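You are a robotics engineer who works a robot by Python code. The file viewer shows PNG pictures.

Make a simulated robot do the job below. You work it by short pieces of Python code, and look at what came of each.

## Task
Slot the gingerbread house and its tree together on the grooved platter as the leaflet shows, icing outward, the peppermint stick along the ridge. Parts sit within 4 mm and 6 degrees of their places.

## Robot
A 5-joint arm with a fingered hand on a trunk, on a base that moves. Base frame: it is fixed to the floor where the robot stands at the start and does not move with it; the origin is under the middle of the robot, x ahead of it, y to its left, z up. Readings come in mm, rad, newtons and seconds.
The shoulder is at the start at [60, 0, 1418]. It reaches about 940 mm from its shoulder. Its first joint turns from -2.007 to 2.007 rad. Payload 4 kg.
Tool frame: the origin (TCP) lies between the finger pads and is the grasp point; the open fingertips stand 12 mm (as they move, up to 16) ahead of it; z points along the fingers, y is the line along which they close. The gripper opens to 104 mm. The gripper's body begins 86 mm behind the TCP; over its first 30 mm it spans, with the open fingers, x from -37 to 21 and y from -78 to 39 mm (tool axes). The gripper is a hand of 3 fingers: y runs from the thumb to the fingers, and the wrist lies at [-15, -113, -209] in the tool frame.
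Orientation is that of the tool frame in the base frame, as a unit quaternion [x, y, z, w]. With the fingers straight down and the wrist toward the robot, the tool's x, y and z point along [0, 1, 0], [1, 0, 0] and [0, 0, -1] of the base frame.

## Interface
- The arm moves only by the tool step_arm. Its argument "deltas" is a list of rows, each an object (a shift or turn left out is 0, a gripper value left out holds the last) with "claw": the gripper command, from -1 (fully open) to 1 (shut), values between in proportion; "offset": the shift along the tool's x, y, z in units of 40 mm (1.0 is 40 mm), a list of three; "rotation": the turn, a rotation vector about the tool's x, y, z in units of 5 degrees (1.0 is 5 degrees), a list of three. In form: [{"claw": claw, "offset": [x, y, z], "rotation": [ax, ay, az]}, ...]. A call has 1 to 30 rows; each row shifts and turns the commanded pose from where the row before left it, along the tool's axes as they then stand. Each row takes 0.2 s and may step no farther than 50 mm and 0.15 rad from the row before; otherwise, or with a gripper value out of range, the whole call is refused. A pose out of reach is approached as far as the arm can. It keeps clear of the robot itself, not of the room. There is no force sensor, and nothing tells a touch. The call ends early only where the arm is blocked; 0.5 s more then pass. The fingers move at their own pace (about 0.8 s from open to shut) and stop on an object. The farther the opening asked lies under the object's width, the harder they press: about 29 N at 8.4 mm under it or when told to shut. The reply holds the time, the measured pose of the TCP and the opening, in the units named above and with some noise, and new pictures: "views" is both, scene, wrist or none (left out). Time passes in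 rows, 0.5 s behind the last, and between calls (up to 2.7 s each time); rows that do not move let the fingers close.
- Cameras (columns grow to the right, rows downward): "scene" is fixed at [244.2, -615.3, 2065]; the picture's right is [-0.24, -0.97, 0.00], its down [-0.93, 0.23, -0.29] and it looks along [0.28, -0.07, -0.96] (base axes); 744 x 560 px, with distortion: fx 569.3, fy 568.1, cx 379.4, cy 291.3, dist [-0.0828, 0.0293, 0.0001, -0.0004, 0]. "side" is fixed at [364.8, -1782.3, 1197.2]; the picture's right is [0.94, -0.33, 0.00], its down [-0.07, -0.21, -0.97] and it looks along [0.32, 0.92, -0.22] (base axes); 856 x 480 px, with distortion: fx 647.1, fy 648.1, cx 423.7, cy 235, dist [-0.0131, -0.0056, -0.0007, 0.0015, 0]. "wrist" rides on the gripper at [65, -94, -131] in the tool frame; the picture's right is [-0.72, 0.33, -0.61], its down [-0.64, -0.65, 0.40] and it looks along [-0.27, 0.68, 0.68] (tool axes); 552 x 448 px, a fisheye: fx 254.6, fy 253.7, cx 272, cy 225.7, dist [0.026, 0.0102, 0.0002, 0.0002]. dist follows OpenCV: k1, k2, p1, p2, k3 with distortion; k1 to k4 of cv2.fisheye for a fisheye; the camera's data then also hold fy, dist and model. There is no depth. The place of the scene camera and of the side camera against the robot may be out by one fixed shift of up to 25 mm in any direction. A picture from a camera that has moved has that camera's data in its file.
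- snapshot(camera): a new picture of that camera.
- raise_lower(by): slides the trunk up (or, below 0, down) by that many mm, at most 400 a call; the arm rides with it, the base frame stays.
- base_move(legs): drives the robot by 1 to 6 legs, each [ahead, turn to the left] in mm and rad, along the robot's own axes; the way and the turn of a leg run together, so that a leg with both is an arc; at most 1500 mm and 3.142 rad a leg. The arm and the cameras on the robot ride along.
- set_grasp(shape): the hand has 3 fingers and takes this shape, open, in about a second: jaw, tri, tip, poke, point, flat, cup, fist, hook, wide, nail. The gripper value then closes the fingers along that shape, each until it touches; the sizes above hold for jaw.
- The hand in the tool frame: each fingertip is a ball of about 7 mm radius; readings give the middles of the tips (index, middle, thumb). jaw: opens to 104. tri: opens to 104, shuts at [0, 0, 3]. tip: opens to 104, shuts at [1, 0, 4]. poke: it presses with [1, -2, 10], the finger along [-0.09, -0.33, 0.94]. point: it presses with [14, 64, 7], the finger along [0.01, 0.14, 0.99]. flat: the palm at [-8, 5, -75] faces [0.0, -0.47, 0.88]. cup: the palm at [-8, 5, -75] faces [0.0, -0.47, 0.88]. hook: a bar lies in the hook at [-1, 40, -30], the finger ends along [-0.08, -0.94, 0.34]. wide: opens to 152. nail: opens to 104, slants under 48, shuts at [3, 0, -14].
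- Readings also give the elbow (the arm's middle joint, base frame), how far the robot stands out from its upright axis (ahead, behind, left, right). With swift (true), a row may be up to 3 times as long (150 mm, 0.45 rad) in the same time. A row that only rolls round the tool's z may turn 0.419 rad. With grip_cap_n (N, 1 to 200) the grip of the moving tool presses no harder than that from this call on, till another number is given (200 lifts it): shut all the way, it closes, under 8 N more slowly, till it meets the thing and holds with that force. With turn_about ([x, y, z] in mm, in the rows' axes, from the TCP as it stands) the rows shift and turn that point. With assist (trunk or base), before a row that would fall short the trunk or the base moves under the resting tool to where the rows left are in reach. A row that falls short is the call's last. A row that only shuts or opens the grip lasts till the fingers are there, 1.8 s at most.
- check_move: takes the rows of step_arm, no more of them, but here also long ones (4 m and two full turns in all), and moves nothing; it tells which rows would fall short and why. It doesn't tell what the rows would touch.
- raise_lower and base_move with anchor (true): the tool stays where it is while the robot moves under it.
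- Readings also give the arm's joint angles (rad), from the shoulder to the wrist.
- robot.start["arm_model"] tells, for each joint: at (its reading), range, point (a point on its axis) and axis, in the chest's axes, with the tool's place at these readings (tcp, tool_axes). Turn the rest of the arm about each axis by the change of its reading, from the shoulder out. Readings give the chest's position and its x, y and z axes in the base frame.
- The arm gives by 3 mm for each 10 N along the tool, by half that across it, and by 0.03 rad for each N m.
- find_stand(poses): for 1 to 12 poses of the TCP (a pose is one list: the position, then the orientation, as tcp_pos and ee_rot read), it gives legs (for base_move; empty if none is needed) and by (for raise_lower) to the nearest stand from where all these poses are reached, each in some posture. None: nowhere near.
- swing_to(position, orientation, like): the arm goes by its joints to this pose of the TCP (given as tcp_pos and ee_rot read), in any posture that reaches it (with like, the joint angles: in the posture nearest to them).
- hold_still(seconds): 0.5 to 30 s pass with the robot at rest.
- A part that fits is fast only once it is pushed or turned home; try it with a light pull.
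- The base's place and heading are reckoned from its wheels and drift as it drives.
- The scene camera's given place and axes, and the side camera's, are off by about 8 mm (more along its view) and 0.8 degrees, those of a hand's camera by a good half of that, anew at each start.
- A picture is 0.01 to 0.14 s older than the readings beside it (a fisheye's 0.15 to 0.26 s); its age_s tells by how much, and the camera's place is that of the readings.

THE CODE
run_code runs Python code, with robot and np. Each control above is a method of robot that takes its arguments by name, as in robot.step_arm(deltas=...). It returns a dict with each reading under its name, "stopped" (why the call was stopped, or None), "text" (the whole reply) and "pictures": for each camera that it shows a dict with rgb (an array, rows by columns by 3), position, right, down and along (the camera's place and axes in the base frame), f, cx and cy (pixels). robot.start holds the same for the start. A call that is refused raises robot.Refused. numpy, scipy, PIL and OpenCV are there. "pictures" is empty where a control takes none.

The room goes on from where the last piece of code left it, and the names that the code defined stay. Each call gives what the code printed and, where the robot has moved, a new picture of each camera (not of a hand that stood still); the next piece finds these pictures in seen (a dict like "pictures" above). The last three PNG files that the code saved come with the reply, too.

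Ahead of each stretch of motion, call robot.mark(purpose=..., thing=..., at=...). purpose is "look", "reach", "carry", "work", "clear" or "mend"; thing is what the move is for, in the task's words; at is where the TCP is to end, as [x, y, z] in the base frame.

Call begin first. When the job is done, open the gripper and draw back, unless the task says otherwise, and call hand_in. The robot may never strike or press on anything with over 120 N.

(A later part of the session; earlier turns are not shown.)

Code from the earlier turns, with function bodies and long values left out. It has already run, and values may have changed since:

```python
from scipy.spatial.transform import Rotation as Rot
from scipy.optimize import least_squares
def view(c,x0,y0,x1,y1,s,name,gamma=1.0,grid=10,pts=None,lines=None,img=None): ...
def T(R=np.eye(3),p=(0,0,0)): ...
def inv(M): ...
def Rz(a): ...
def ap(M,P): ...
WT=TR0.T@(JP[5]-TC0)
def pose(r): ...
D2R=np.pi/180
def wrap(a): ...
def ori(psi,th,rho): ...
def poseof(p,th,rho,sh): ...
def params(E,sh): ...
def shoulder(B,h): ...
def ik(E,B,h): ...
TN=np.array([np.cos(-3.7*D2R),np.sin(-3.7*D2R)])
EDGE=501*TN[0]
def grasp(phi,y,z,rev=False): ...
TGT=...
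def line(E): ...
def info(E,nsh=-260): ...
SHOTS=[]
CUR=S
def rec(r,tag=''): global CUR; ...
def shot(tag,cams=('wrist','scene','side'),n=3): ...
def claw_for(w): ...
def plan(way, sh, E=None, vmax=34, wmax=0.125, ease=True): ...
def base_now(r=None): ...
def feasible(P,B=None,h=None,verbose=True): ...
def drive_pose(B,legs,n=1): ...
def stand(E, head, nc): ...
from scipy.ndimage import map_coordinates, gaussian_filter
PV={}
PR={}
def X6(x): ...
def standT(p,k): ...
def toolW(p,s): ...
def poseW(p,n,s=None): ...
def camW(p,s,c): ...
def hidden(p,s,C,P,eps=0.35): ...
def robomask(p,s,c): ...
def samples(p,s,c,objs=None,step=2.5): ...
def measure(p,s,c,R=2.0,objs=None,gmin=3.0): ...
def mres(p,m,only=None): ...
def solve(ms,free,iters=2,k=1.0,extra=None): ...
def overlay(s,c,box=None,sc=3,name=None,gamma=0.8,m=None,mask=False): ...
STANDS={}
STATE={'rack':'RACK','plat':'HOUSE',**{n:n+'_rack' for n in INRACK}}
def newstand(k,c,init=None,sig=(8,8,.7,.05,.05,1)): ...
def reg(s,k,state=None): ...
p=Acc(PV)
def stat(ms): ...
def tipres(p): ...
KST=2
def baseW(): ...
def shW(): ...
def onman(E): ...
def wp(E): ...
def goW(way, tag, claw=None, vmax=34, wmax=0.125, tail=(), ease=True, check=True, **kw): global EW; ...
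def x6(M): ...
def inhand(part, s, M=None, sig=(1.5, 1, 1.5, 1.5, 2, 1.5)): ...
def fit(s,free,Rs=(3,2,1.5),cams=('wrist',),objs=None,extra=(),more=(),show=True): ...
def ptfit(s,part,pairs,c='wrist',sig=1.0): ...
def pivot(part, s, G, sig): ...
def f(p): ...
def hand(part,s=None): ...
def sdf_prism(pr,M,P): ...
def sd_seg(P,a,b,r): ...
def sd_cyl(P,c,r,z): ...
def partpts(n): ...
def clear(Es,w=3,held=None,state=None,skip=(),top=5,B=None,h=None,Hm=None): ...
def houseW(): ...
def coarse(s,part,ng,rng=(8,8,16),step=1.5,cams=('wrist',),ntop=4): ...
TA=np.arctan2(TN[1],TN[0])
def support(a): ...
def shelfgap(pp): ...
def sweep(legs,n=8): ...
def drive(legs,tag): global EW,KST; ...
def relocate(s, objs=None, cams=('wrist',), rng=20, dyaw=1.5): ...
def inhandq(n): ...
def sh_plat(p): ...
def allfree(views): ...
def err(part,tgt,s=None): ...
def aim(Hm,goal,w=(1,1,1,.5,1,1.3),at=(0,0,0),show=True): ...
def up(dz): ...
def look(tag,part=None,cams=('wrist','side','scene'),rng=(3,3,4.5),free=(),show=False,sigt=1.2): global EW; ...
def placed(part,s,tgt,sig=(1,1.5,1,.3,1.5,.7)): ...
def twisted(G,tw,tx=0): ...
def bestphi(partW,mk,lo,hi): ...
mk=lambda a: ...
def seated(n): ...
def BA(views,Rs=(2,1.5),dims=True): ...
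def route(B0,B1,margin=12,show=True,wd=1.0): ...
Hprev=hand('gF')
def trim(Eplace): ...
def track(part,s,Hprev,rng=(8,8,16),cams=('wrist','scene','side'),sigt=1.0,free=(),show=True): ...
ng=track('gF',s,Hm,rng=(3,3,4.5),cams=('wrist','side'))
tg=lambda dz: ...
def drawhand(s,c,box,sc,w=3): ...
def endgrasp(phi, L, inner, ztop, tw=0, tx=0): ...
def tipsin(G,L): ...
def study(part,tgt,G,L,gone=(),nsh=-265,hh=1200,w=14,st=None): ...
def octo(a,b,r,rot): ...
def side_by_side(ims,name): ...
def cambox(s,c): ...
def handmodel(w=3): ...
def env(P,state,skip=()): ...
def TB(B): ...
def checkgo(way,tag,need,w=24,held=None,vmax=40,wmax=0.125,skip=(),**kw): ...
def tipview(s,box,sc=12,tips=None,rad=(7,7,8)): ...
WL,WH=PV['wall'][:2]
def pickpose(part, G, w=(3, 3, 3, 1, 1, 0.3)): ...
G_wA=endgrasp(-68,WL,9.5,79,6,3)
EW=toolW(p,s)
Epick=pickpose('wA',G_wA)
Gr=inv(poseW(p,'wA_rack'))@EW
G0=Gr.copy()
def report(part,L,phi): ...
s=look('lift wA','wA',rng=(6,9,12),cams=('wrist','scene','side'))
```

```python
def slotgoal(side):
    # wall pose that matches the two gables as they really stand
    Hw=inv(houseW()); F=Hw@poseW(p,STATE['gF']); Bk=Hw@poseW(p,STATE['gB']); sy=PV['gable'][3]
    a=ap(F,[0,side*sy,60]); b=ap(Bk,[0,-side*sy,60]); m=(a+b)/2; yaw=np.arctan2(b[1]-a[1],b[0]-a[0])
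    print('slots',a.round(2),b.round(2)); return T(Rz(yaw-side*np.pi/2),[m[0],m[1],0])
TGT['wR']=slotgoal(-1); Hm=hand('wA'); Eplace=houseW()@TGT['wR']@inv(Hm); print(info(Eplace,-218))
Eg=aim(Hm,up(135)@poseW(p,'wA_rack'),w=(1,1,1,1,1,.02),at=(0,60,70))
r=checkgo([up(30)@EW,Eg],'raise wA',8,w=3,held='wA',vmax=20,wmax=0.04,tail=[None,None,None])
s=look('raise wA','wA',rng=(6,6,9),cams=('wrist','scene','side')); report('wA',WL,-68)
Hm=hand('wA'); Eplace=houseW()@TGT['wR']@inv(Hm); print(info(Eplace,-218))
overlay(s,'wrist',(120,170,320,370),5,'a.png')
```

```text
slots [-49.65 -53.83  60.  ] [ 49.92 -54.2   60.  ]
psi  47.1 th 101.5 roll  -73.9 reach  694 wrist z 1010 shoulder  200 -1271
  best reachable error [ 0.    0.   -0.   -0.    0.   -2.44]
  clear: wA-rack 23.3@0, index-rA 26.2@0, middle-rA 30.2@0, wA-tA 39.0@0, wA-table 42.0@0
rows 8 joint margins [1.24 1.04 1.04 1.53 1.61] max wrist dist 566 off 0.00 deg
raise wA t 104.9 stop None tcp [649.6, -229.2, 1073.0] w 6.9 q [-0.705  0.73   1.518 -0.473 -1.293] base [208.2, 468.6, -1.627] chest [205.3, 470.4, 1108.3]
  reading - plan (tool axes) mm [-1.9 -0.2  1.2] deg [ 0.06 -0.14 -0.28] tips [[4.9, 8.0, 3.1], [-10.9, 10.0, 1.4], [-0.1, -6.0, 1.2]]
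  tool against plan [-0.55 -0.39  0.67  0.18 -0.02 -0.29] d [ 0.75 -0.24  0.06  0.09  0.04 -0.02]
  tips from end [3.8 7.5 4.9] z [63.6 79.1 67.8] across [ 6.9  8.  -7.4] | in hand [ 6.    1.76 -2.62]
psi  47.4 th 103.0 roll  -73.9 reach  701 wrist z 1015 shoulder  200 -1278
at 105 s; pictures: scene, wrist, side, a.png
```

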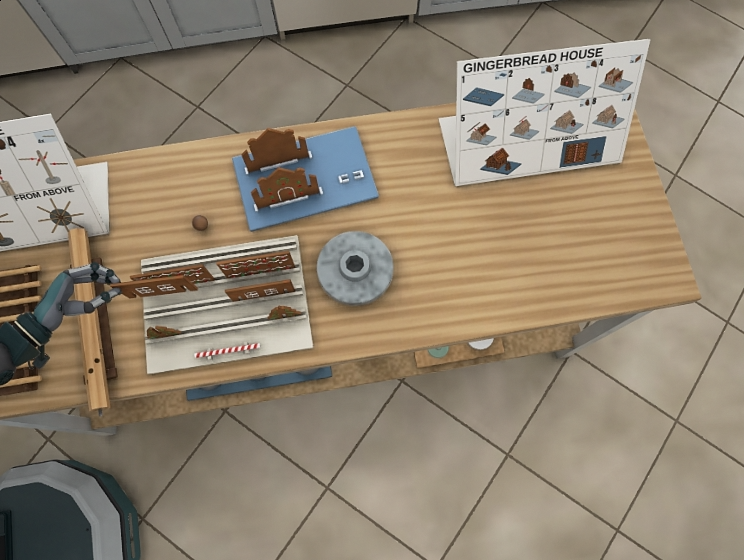

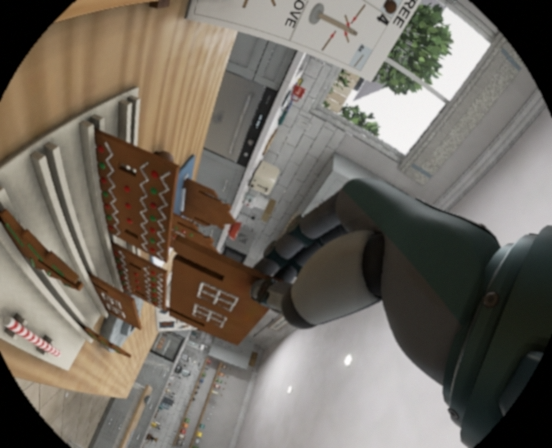

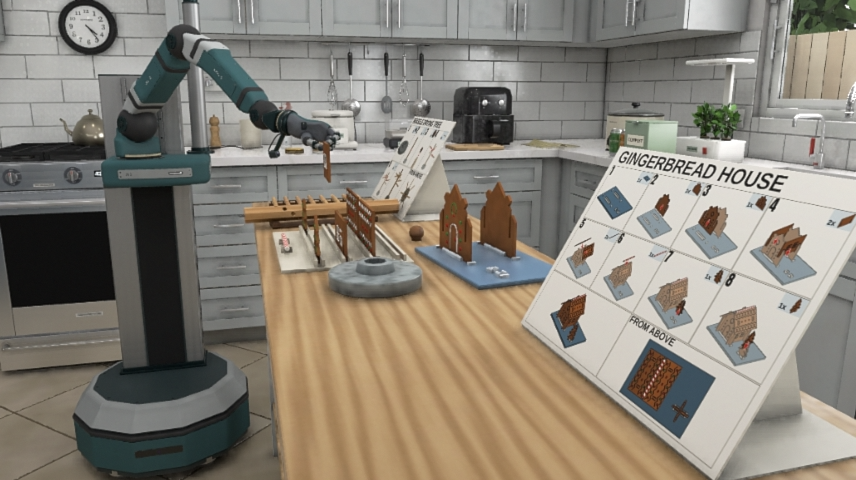

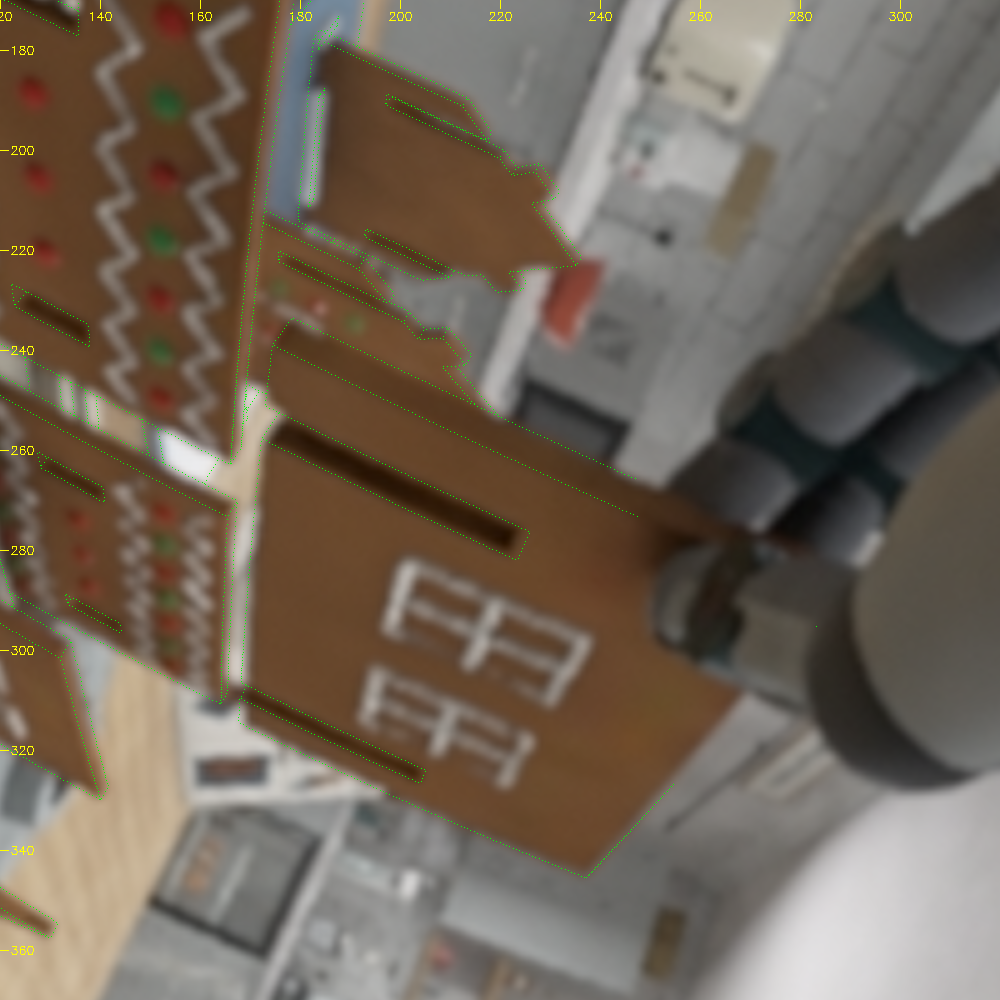

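```python
cS=camW(p,SHOTS[0],'scene'); cW3=camW(p,SHOTS[3],'wrist'); cW0=camW(p,SHOTS[0],'wrist'); cW1=camW(p,SHOTS[1],'wrist')
TT=np.array([TN[1],-TN[0]])
def tn(n,t,z): return np.r_[(EDGE+n)*TN+t*TT,z]
def nt(P): P=np.asarray(P); return np.stack([P[...,:2]@TN-EDGE,P[...,:2]@TT,P[...,2]],-1)
def edgepts(cam,n0,z,t0,t1,R=5):
    ts=np.linspace(t0,t1,40); Pw=np.array([tn(n0,t,z) for t in ts]); u=cam.proj(Pw); d=cam.proj(Pw+np.r_[TT,0])-u; d/=np.linalg.norm(d,axis=1,keepdims=True); nn=np.c_[-d[:,1],d[:,0]]; ds=np.arange(-R,R,.1)
    ch=gaussian_filter(cam.img[...,0]/(cam.img[...,2]+1),0.7); q=u[:,None]+nn[:,None]*ds[None,:,None]; pr=map_coordinates(ch,[q[...,1],q[...,0]],order=1); g=abs(pr[:,10:]-pr[:,:-10])
    return u+nn*ds[5:-5][g.argmax(1)][:,None]
for z in (190,200,210):
    print(z,[ (np.polyfit(a[:,1]-700,a[:,0],1).round(3)) for a in (nt(cS.onz(edgepts(cS,30,205,100,1300),z)),nt(cW3.onz(edgepts(cW3,30,205,200,1300),z)),nt(cW0.onz(edgepts(cW0,30,205,-50,500),z)))])
leg=[np.array([tn(n,t,z) for z in(0,830)]) for n in(22,) for t in(1385,1425)]+[np.array([tn(30,t,205) for t in(900,1400)]),np.array([tn(0,t,864) for t in(900,1440)])]
side_by_side([view(cS,520,285,720,385,5,None,0.8,20,lines=leg),view(cW3,190,140,340,260,5,None,0.8,20,lines=leg)],'a.png')
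```

```text
190 [array([ 0.002, 31.834]), array([ 0.013, 38.787]), array([ 0.006, 32.039])]
200 [array([ 0.002, 30.538]), array([ 0.013, 37.112]), array([ 0.006, 28.459])]
210 [array([ 0.002, 29.243]), array([ 0.013, 35.437]), array([ 0.006, 24.878])]
at 105 s; pictures: a.png
```

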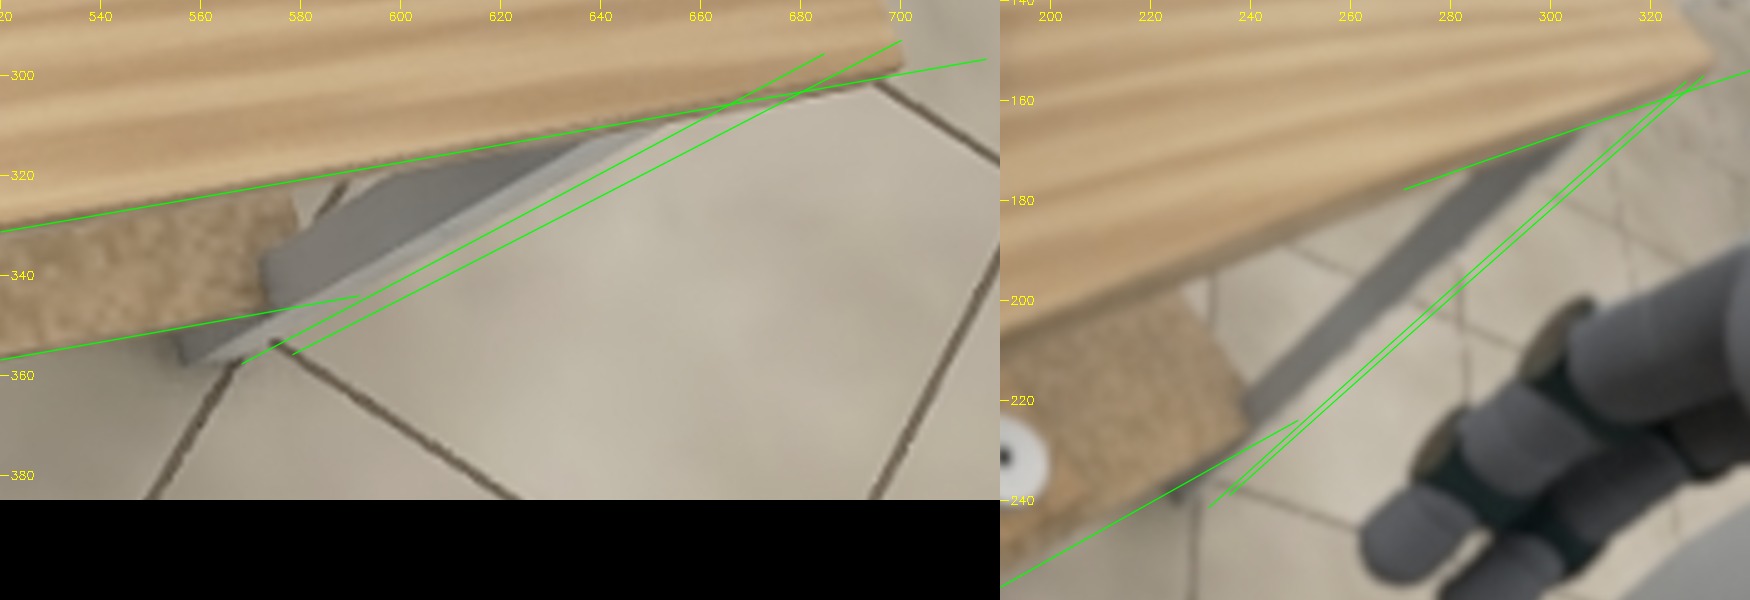

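```python
def support(a): a=a-TA; return np.maximum(287,326*abs(np.sin(a))+80*abs(np.cos(a)))
def shelfgap(pp): return 32-(pp[:,:2]@TN-EDGE)-support(pp[:,2])
Bfin=stand(Eplace,TA,-263); print(Bfin,shelfgap(Bfin[None]),ik(Eplace,Bfin,1108))
Bpre=Bfin-np.r_[85*TN,0]
B0,h=baseW(); psi,th,rho,_=params(Eplace,shoulder(Bfin,h)); q1f=wrap(Bfin[2]-psi)
az=B0[2]-q1f; sh=shW(); Wr=np.array([sh[0]+345*np.cos(az),sh[1]+345*np.sin(az),1150]); Rr=ori(az,th,rho); Ecar=T(Rr,Wr-Rr@WT); print(Ecar[:3,3])
r=checkgo([Ecar],'draw in wA',25,w=3,held='wA',vmax=32)
# lane drifts a little outward, then one arc to face the table
def f(x): return (drive_pose(B0,[[x[0],x[1]],[95,x[2]]])[-1]-Bpre)*[1,1,500]
x=least_squares(f,[1700,-0.05,1.6]).x; legs=np.array([[x[0],x[1]],[95,x[2]]]); pp=drive_pose(B0,legs,10); print(legs,shelfgap(pp).round(0))
assert clear(sweep(legs,20),held='wA')>20
r=drive(legs,'drive5'); print(Bpre,baseW())
r=rec(robot.hold_still(seconds=0.5),'hold'); Hprev=hand('wA'); s=reg(shot('pre stand wR'),KST)
ng=track('wA',s,Hprev,rng=(6,6,9),cams=('wrist',),show=False); report('wA',WL,-68)
relocate(s,rng=30,dyaw=2,objs=['plat','gB','gF','rack','rA','rB','wB','tB']); fit(s,['stand%d'%KST,ng],Rs=(2,1.5),cams=('wrist','scene')); EW=toolW(p,s); print(baseW())
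overlay(s,'wrist',(0,60,340,400),4,'a.png')
```

```text
[  156.182 -1256.721    -0.065] [8.] (array([-0.892,  1.391,  0.618, -0.213, -1.29 ]), np.float64(683.9248206396312), np.float64(6.444897915586848e-05))
[ 608.452   14.06  1073.552]
  clear: wA-tA 53.4@3, wA-rA 61.3@0, wA-wB 77.0@0, wA-rB 82.1@0, wA-post 87.3@4
rows 9 joint margins [1.06 0.57 0.25 1.24 1.71] max wrist dist 541 off 0.00 deg
draw in wA t 107.2 stop None tcp [603.3, 8.2, 1072.9] w 7.1 q [-0.892  0.253  2.318 -0.773 -1.29 ] base [208.2, 468.6, -1.627] chest [205.4, 470.3, 1108.3]
  reading - plan (tool axes) mm [ 0.9 -0.9 -0.9] deg [-0.03  0.07  0.1 ] tips [[4.9, 8.0, 3.1], [-11.1, 8.9, 2.3], [-0.8, -6.5, 1.0]]
[[1669.329   -0.133]
 [  95.       1.684]] [ 30.  30.  31.  34.  40.  48.  59.  71.  86. 103. 106.  99. 100. 109. 126. 128. 120. 112. 102.  93.]
  clear: wA-tB 41.7@4, wA-tA 47.2@1, wA-wB 73.0@2, wA-leaflet 86.8@32, wA-post 88.1@0
Traceback (most recent call last):
  File "code67", line 13, in <module>
    r=drive(legs,'drive5'); print(Bpre,baseW())
  File "code35", line 29, in drive
    S_=standT(p,KST); r=rec(robot.base_move(legs=[[float(a),float(b)] for a,b in legs if abs(a)>0.3 or abs(b)>1e-3]),tag)
                            ~~~~~~~~~~~~~~~^^^^^^^^^^^^^^^^^^^^^^^^^^^^^^^^^^^^^^^^^^^^^^^^^^^^^^^^^^^^^^^^^^^^^^^^^
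Refused: 1669.328589756895 is not a number from -1500 to 1500
at 107 s; pictures: scene, wrist, side
```

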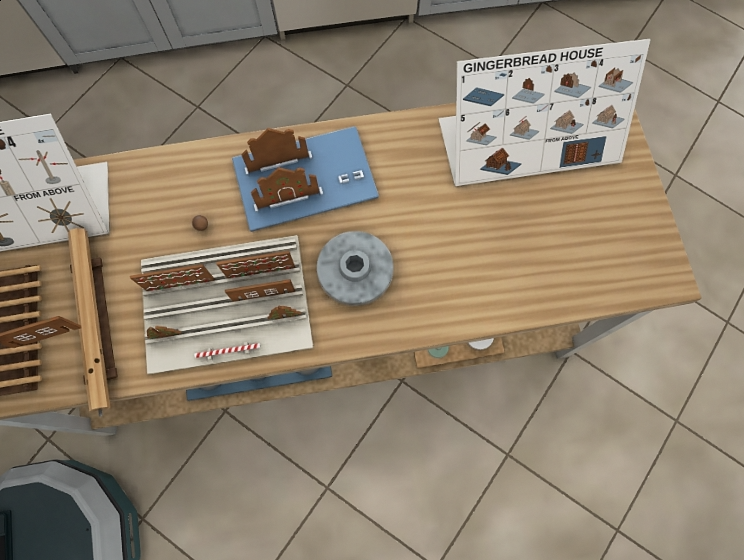

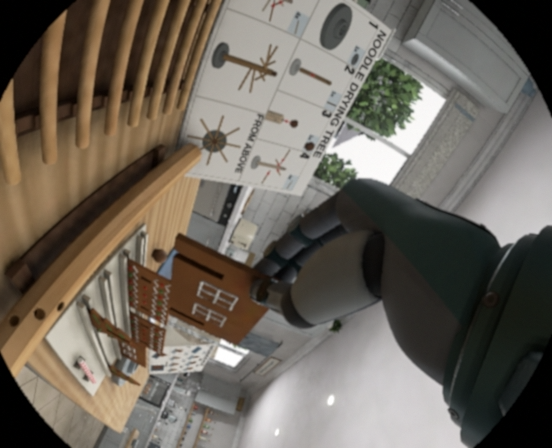

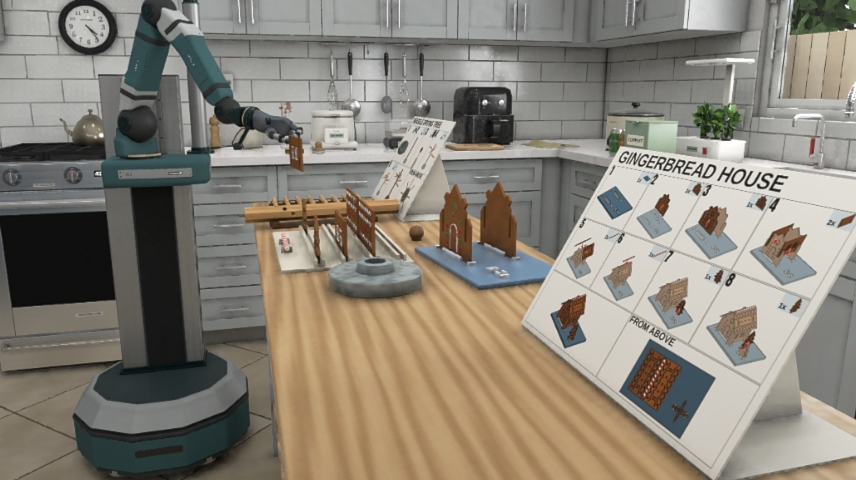

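```python
sp=camW(p,SHOTS[0],'side').pos; L=[np.array([sp+[0,0,60],sp*[1,1,0]])]
ims=[]
for i in (3,14,23):
    c=camW(p,SHOTS[i],'wrist'); u=c.proj(sp); print(u); x0=int(np.clip(u[0]-110,0,400)); y0=int(np.clip(u[1]-60,0,300)); ims.append(view(c,x0,y0,x0+150,y0+150,3.6,None,0.8,20,pts=[sp,sp-[0,0,300],sp-[0,0,600],sp*[1,1,0]]))
side_by_side(ims,'a.png'); print(min(np.linalg.norm(E[:3,3]-sp) for E in sweep(legs,20)))
```

```text
[409.376 110.608]
[452.279 326.331]
[483.236 270.92 ]
150.55383320233554
at 107 s; pictures: a.png
```

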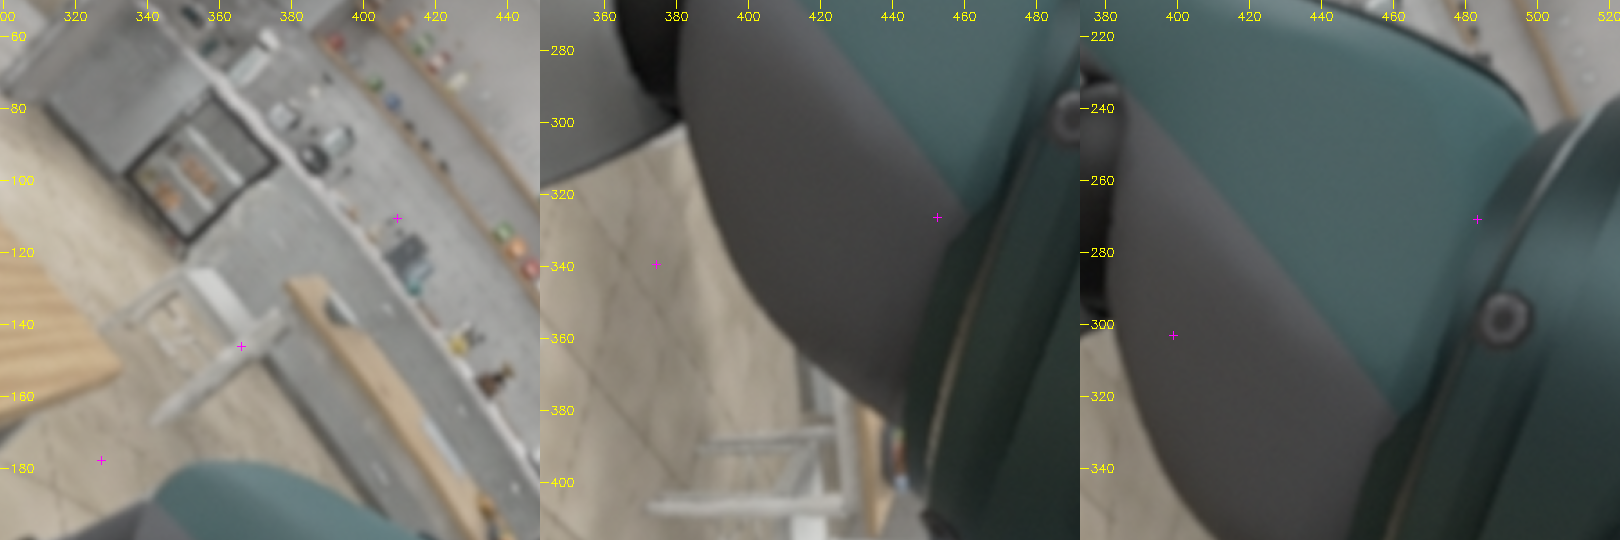

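```python
legs=np.array([legs[0]/2,legs[0]/2,legs[1]])
r=drive(legs,'drive5'); print(Bpre,baseW())
r=rec(robot.hold_still(seconds=0.5),'hold'); Hprev=hand('wA'); s=reg(shot('pre stand wR'),KST)
ng=track('wA',s,Hprev,rng=(6,6,9),cams=('wrist',),show=False); report('wA',WL,-68)
relocate(s,rng=30,dyaw=2,objs=['plat','gB','gF','rack','rA','rB','wB','tB']); fit(s,['stand%d'%KST,ng],Rs=(2,1.5),cams=('wrist','scene')); EW=toolW(p,s); print(baseW())
side_by_side([overlay(s,'wrist',(0,60,340,400),3),overlay(s,'scene',(380,200,620,440),3)],'a.png')
```

```text
drive5 t 119.9 stop None tcp [515.9, -864.3, 1073.4] w 6.8 q [-0.892  0.251  2.316 -0.77  -1.288] base [66.8, -1276.0, -0.035] chest [63.4, -1274.9, 1108.1]
[   71.359 -1251.236    -0.065] (array([   81.617, -1274.007,    -0.022]), np.float64(1108.1))
hold t 120.4 stop None tcp [516.4, -864.7, 1073.4] w 6.8 q [-0.892  0.251  2.316 -0.77  -1.288] base [66.8, -1276.0, -0.035] chest [63.5, -1275.0, 1108.1]
  tips from end [1.7 6.  2.5] z [63.1 81.8 68.8] across [ 4.9  5.7 -9.4] | in hand [1.66 3.74 0.24]
relocate [ 0.42  0.    2.   -1.  ] 769
pre stand wR/wr n525 0.31
   d_38 [-0.21  0.02 -0.08  0.03  0.26  0.02] +- [0.5  0.6  0.59 0.11 0.06 0.07]
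   stand6 [15.33 11.38  0.16  0.    0.02 -0.46] +- [1.62 1.79 0.44 0.04 0.04 0.15]
pre stand wR/wr n731 0.28 | pre stand wR/sc n1403 0.15
   d_38 [-0.15  0.02 -0.06  0.03  0.19  0.01] +- [0.5  0.6  0.59 0.11 0.06 0.07]
   stand6 [12.9  12.75  0.11  0.    0.02 -0.61] +- [1.39 1.42 0.44 0.04 0.04 0.13]
   wA_h38_g [ 1.5  -0.38  1.37 -4.36  2.21  2.88] +- [0.28 0.27 0.4  0.09 0.19 0.14]
(array([   76.698, -1262.277,    -0.044]), np.float64(1108.2140432493206))
at 120 s; pictures: scene, wrist, side, a.png
```

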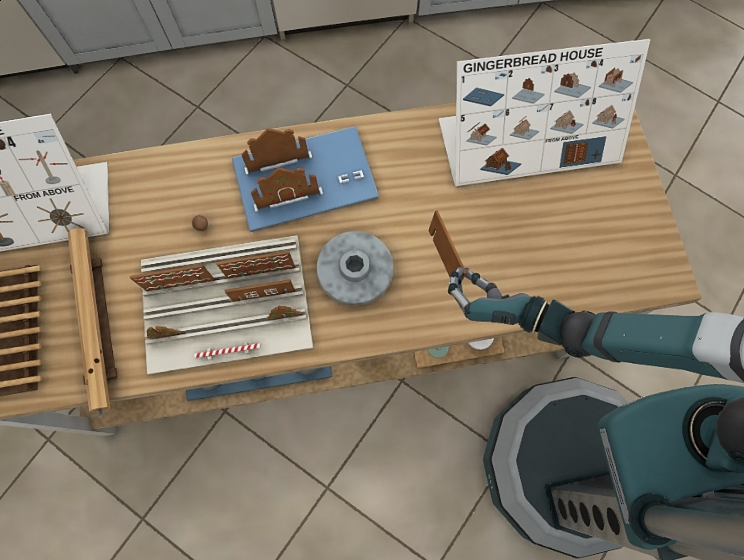

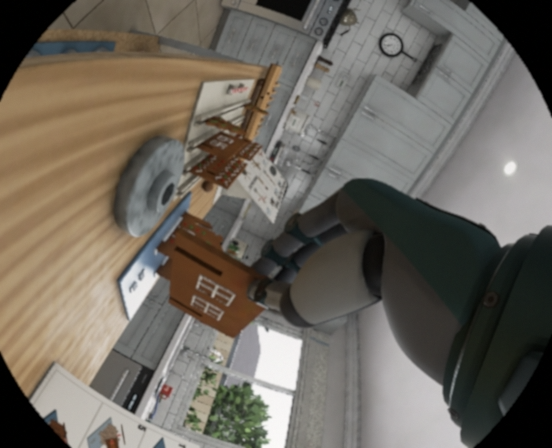

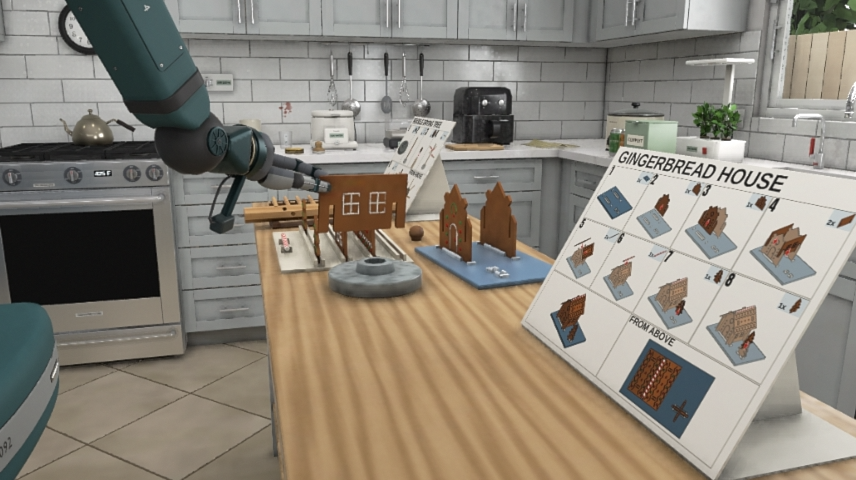

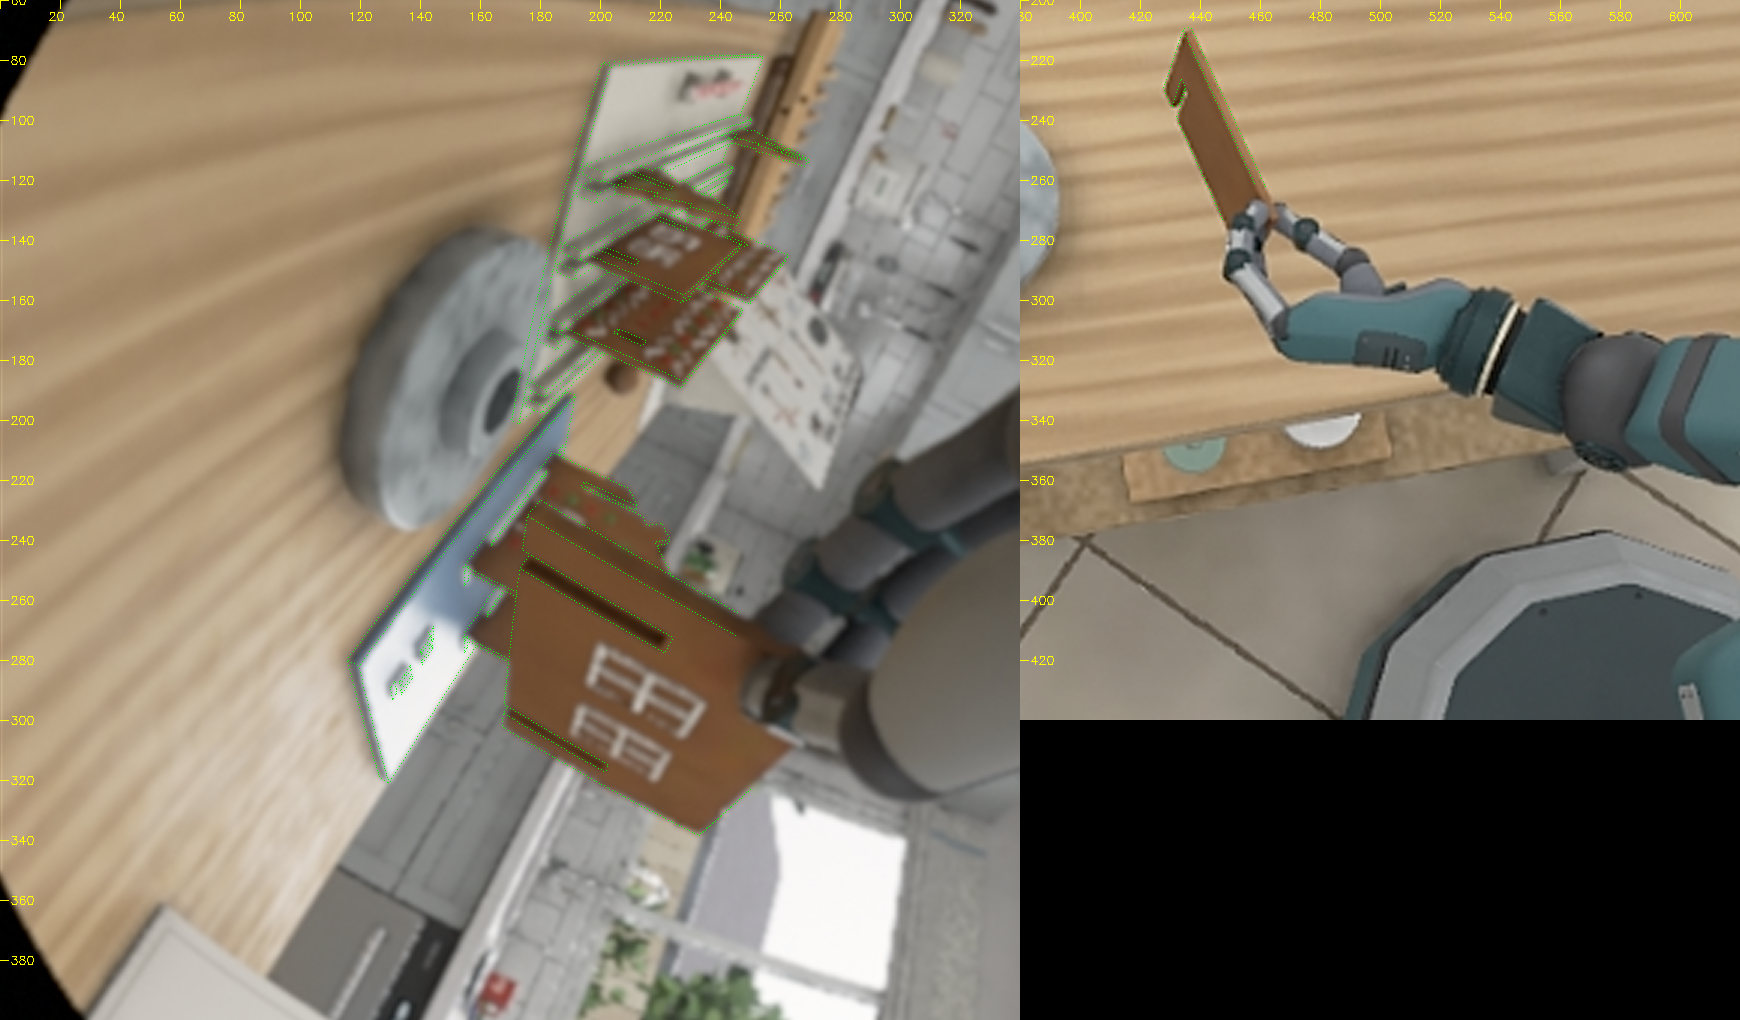

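```python
import inspect
print(ng,PV[ng].round(2),KST,s['id'])
ms,sd=fit(s,['stand%d'%KST,ng],Rs=(3,2,1.5),cams=('wrist','side','scene'))
EW=toolW(p,s)
report('wA',68.5,-68)
Eplace=houseW()@TGT['wR']@inv(hand('wA'))
print(baseW(), info(Eplace,-203)); print(stand(Eplace,TA,-263), TA, trim(Eplace))
B,h=baseW(); print('n now',B[:2]@TN-EDGE)
```

```text
wA_h38_g [ 1.5  -0.38  1.37 -4.36  2.21  2.88] 6 38
pre stand wR/wr n721 0.29 | pre stand wR/si n863 0.21 | pre stand wR/sc n1403 0.15
   d_38 [-0.08  0.01 -0.03  0.03  0.16  0.  ] +- [0.47 0.6  0.58 0.11 0.05 0.06]
   stand6 [11.9  13.65  0.06 -0.    0.01 -0.69] +- [1.32 1.35 0.42 0.04 0.04 0.12]
   wA_h38_g [ 1.64 -0.79  0.72 -4.47  2.08  2.92] +- [0.24 0.23 0.35 0.08 0.14 0.13]
  tips from end [3.5 7.8 4.3] z [62.6 81.3 68.3] across [ 6.1  6.9 -8.2] | in hand [1.44 3.89 0.12]
(array([   75.669, -1261.322,    -0.046]), np.float64(1108.1569979192807)) psi  43.0 th 104.1 roll  -78.5 reach  602 wrist z 1019 shoulder  223 -1155
[  163.001 -1151.274    -0.065] -0.0645771823237902 (-28.336487035421275, array([ 0.999, -0.046,  0.   ]))
n now -343.048069816787
at 120 s; pictures: none, as the robot has not moved
```

```python
print(np.round(np.array(params(EW,shW()))/D2R,1), shW(), line(EW))
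w_,d_=line(Eplace); d3=np.r_[d_,0]
E1=T(p=-95*d3+[0,0,137])@Eplace
E1=poseof(*wp(E1),shW())
print(np.round(np.array(params(E1,shW()))/D2R,1), np.linalg.norm(line(E1)[0][:2]-shW()[:2]), line(E1)[0])
Pp=plan([wp(E1)],shW(),onman(EW),40); B,h=baseW(); print(len(Pp),feasible(Pp,B,h)); clear(Pp,w=6,held='wA',B=B,h=h)
print(x6(inv(houseW())@E1@hand('wA')).round(1))
```

```text
[ 48.6 103.2 -73.7  -0.1] [  135.607 -1264.055  1108.157] (array([  364.341, -1004.699,  1151.523]), array([0.663, 0.749]))
[ 44.3 104.1 -78.1  -0. ] 644.3123201713051 [ 596.858 -814.181 1156.178]
rows 9 joint margins [1.07 0.6  0.32 1.27 1.64] max wrist dist 646 off 0.00 deg
9 True
  clear: wA-gF 61.2@8, wA-gB 79.6@8, wA-disc 104.7@5, index-gF 123.4@8, wA-plat 126.4@6
[ -73.4 -112.8  136.7    0.5   -0.    91. ]
at 120 s; pictures: none, as the robot has not moved
```

```python
robot.mark(purpose='carry',thing='side wall',at=[float(a) for a in (inv(standT(p,KST))@Eplace)[:3,3]])
r=checkgo([E1],'wR approach',30,w=6,held='wA',tail=[None,None])
s=look('wR approach',part='wA',free=['stand%d'%KST],show=True)
report('wA',68.5,-68); print(err('wA','wR').round(2))
Eplace=houseW()@TGT['wR']@inv(hand('wA')); print(baseW(),info(Eplace,-203),trim(Eplace))
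overlay(s,'wrist',None,2,'/tmp/o1.png')
```

```text
clear: wA-gF 61.2@8, wA-gB 79.6@8, wA-disc 104.7@5, index-gF 123.4@8, wA-plat 126.4@6
rows 9 joint margins [1.07 0.6  0.32 1.27 1.64] max wrist dist 646 off 0.00 deg
wR approach t 123.4 stop None tcp [761.1, -687.4, 1077.0] w 6.8 q [-0.817  0.993  0.988 -0.168 -1.361] base [66.8, -1276.0, -0.035] chest [63.6, -1274.9, 1108.1]
  reading - plan (tool axes) mm [-0.1 -1.2  1.8] deg [-0.03 -0.15  0.2 ] tips [[7.2, 6.9, 3.1], [-11.9, 7.7, 1.4], [1.6, -7.4, 1.7]]
wR approach/wr n1233 0.25 | wR approach/si n917 0.20 | wR approach/sc n1256 0.15
   d_39 [-0.04  0.01 -0.02  0.02  0.12 -0.  ] +- [0.49 0.6  0.59 0.11 0.05 0.06]
   wA_h39_g [ 0.13  0.26  1.   -0.21  0.17 -0.72] +- [0.31 0.2  0.25 0.1  0.19 0.18]
   stand6 [10.23 13.85  0.03 -0.    0.01 -0.68] +- [1.53 1.76 0.43 0.03 0.03 0.12]
  tool against plan [-0.42 -0.57  1.81  0.02  0.01  0.23] d [-0.04  0.01 -0.02  0.02  0.12 -0.  ]
  tips from end [2.7 7.  3.3] z [63.1 81.8 68.6] across [ 5.9  6.5 -8.4] | in hand [ 1.25  4.05 -0.61]
[-59.01  72.5  135.94   0.44   0.1    1.55]
(array([   74.026, -1261.031,    -0.045]), np.float64(1108.1293284719438)) psi  42.6 th 103.6 roll  -78.2 reach  595 wrist z 1018 shoulder  223 -1148 (-34.753336338787676, array([ 0.999, -0.045,  0.   ]))
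at 123 s; pictures: scene, wrist, side, o1.png
```

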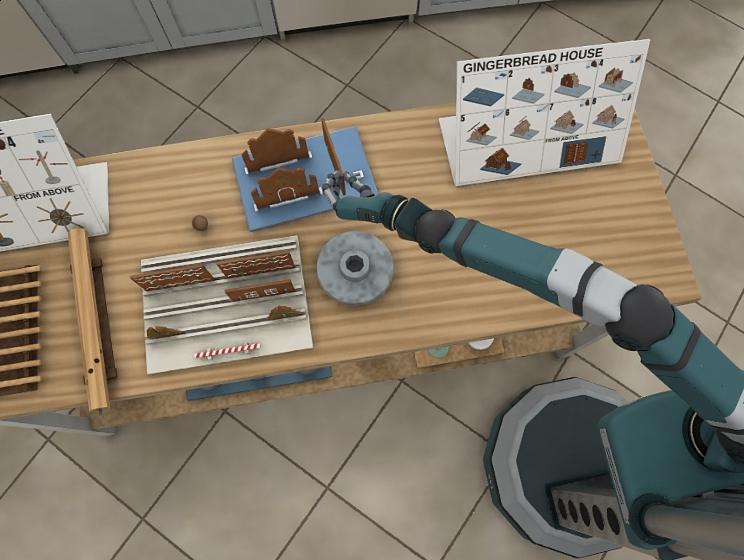

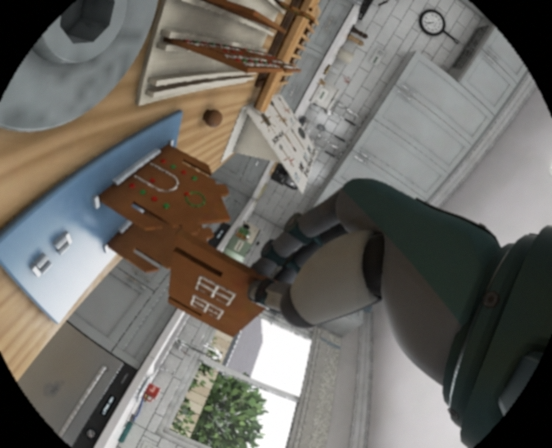

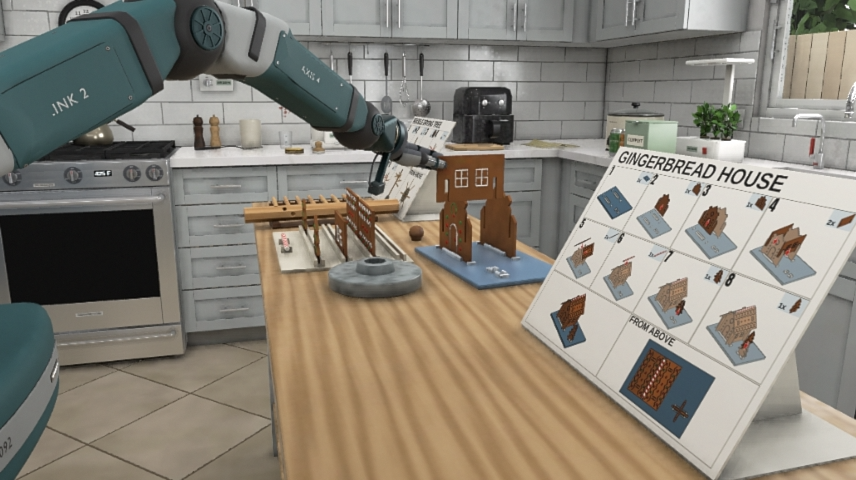

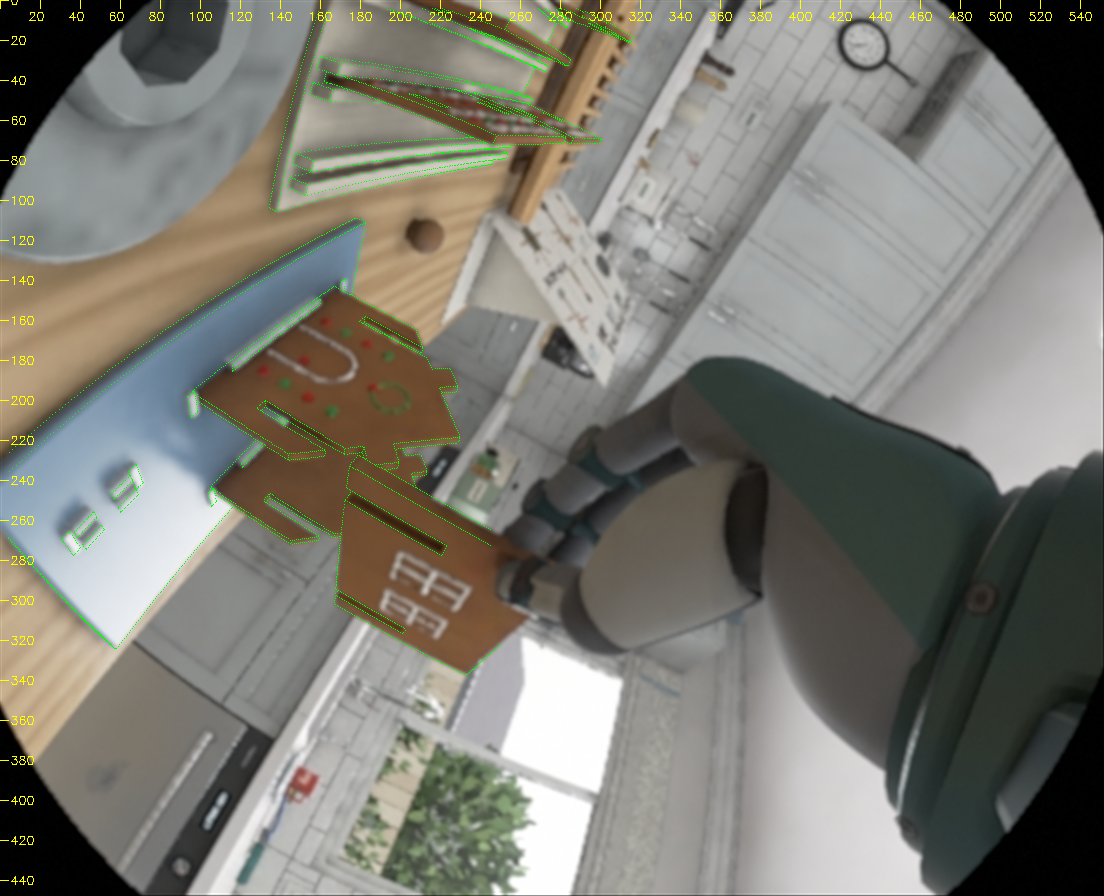

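```python
def arcfor(Eplace,reach):
    B,h=baseW(); w,d=line(Eplace); tgt=w[:2]-reach*d
    def f(x):
        e=drive_pose(B,[x])[-1]; return e[:2]+60*np.array([np.cos(e[2]),np.sin(e[2])])-tgt
    x=least_squares(f,[20,0.0],x_scale=[60,1]).x; pp=drive_pose(B,[x],8)
    print('reach',reach,'arc',round(x[0],1),round(x[1]/D2R,1),'res',f(x).round(1),'gap',shelfgap(pp).min().round(0),'end',pp[-1].round(2)); return x
for rr in (640,655,670,680): x=arcfor(Eplace,rr)
```

```text
reach 640 arc 89.9 54.0 res [ 0. -0.] gap -13.0 end [  152.86 -1225.27     0.9 ]
reach 655 arc 73.4 51.0 res [-0.  0.] gap 7.0 end [  139.42 -1233.41     0.84]
reach 670 arc 57.0 47.5 res [0. 0.] gap 29.0 end [  125.71 -1241.04     0.78]
reach 680 arc 46.2 44.8 res [0. 0.] gap 46.0 end [  116.41 -1245.77     0.74]
at 123 s; pictures: none, as the robot has not moved
```

```python
def drive(legs,tag,**kw):
    global KST,EW
    S_=standT(p,KST); r=rec(robot.base_move(legs=[[float(a),float(b)] for a,b in legs if abs(a)>0.3 or abs(b)>1e-3],**kw),tag)
    if r['stopped'] or kw: print(r['text'][:600])
    KST=max(STANDS)+1; B,h=base_now(); c=np.array([B[0],B[1],0.]); d=np.abs(np.array(legs)).sum(0)
    init=np.r_[ap(S_,c)-c,Rot.from_matrix(S_[:3,:3]).as_rotvec()/D2R]; init[2:5]=0
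    newstand(KST,c,init,(3+0.015*d[0],3+0.015*d[0],.5,.04,.04,0.4+0.4*d[1])); EW=standT(p,KST)@pose(r); return r
x=arcfor(Eplace,670); Hprev=hand('wA')
r=drive([x],'anchored arc wR',anchor=True)
rec(robot.hold_still(seconds=0.5),'rest')
EW=standT(p,KST)@pose(CUR)
s=reg(shot('stand wR'),KST); ng=track('wA',s,Hprev,rng=(4,4,6),cams=('wrist',),show=False); relocate(s,rng=12)
fit(s,['stand%d'%KST,ng],cams=('wrist','side','scene')); EW=toolW(p,s)
report('wA',68.5,-68); print(err('wA','wR').round(2))
Eplace=houseW()@TGT['wR']@inv(hand('wA')); print(baseW(),info(Eplace,-203),trim(Eplace)); aim(hand('wA'),houseW()@TGT['wR'])
```

```text
reach 670 arc 57.0 47.5 res [0. 0.] gap 29.0 end [  125.71 -1241.04     0.78]
anchored arc wR t 128.2 stop None tcp [761.4, -684.8, 1077.3] w 6.8 q [-0.321  0.843  1.269 -0.298 -1.368] base [95.6, -1268.4, 0.458] chest [98.0, -1268.2, 1107.4]
time: 128.2
tcp_pos: [761.4, -684.8, 1077.3]
ee_rot: [-0.039, 0.808, 0.035, 0.587]
grip_width: 6.8
shape: jaw
fingertips: [[5.0, 6.5, 2.4], [-11.9, 7.7, 1.4], [-1.5, -8.3, 2.5]]
joint angles: [-0.321, 0.843, 0.0, 1.269, 0.0, -0.298, -1.368]
elbow: [348.8, -1045.9, 1305.7]
trunk travel left (down, up): [-621.0, 369.0]
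robot x, y, heading: [95.6, -1268.4, 0.458]
stands out: [871.0, 286.0, 326.0, 326.0]
chest position: [98.0, -1268.2, 1107.4]
chest axes: [[0.8982, 0.4395, 0.0], [-0.4395, 0.8982, 0.0], [0.0, 0.0, 1.0]]
cut short: leg 1
rest t 128.7 stop None tcp [761.8, -684.9, 1077.2] w 6.8 q [-0.321  0.843  1.269 -0.298 -1.368] base [95.6, -1268.4, 0.456] chest [98.0, -1268.0, 1107.4]
relocate [0.53 0.   0.   0.  ] 1322
stand wR/wr n1270 0.25
   d_40 [ 0.09 -0.01  0.02 -0.03 -0.    0.1 ] +- [0.49 0.59 0.58 0.1  0.05 0.06]
   stand7 [10.1  12.89 -0.07  0.01  0.01 -0.83] +- [1.36 1.51 0.43 0.03 0.03 0.11]
stand wR/wr n1263 0.25 | stand wR/si n925 0.20 | stand wR/sc n1261 0.15
   d_40 [ 0.07 -0.01  0.01 -0.02 -0.01  0.08] +- [0.49 0.59 0.58 0.1  0.05 0.05]
   stand7 [ 9.88 13.14 -0.05  0.01  0.   -0.85] +- [1.36 1.5  0.43 0.03 0.03 0.11]
   wA_h40_g [-1.6  -0.44 -0.42 -1.92  0.58 -1.6 ] +- [0.27 0.19 0.24 0.09 0.18 0.17]
  tips from end [3.  6.3 3.6] z [63.9 79.7 69.7] across [ 6.1  7.1 -8.1] | in hand [-0.61  4.6  -2.28]
[-60.33  70.5  137.24   0.72   1.3    3.34]
(array([  107.929, -1254.985,     0.44 ]), np.float64(1107.3494974219248)) psi  40.4 th 102.6 roll  -77.7 reach  564 wrist z 1012 shoulder  226 -1103 (-208.39459830197288, array([0.905, 0.426, 0.   ]))
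  best reachable error [-0.17 -0.14  0.    3.49 -0.91  2.25]
at 129 s; pictures: scene, wrist, side
```

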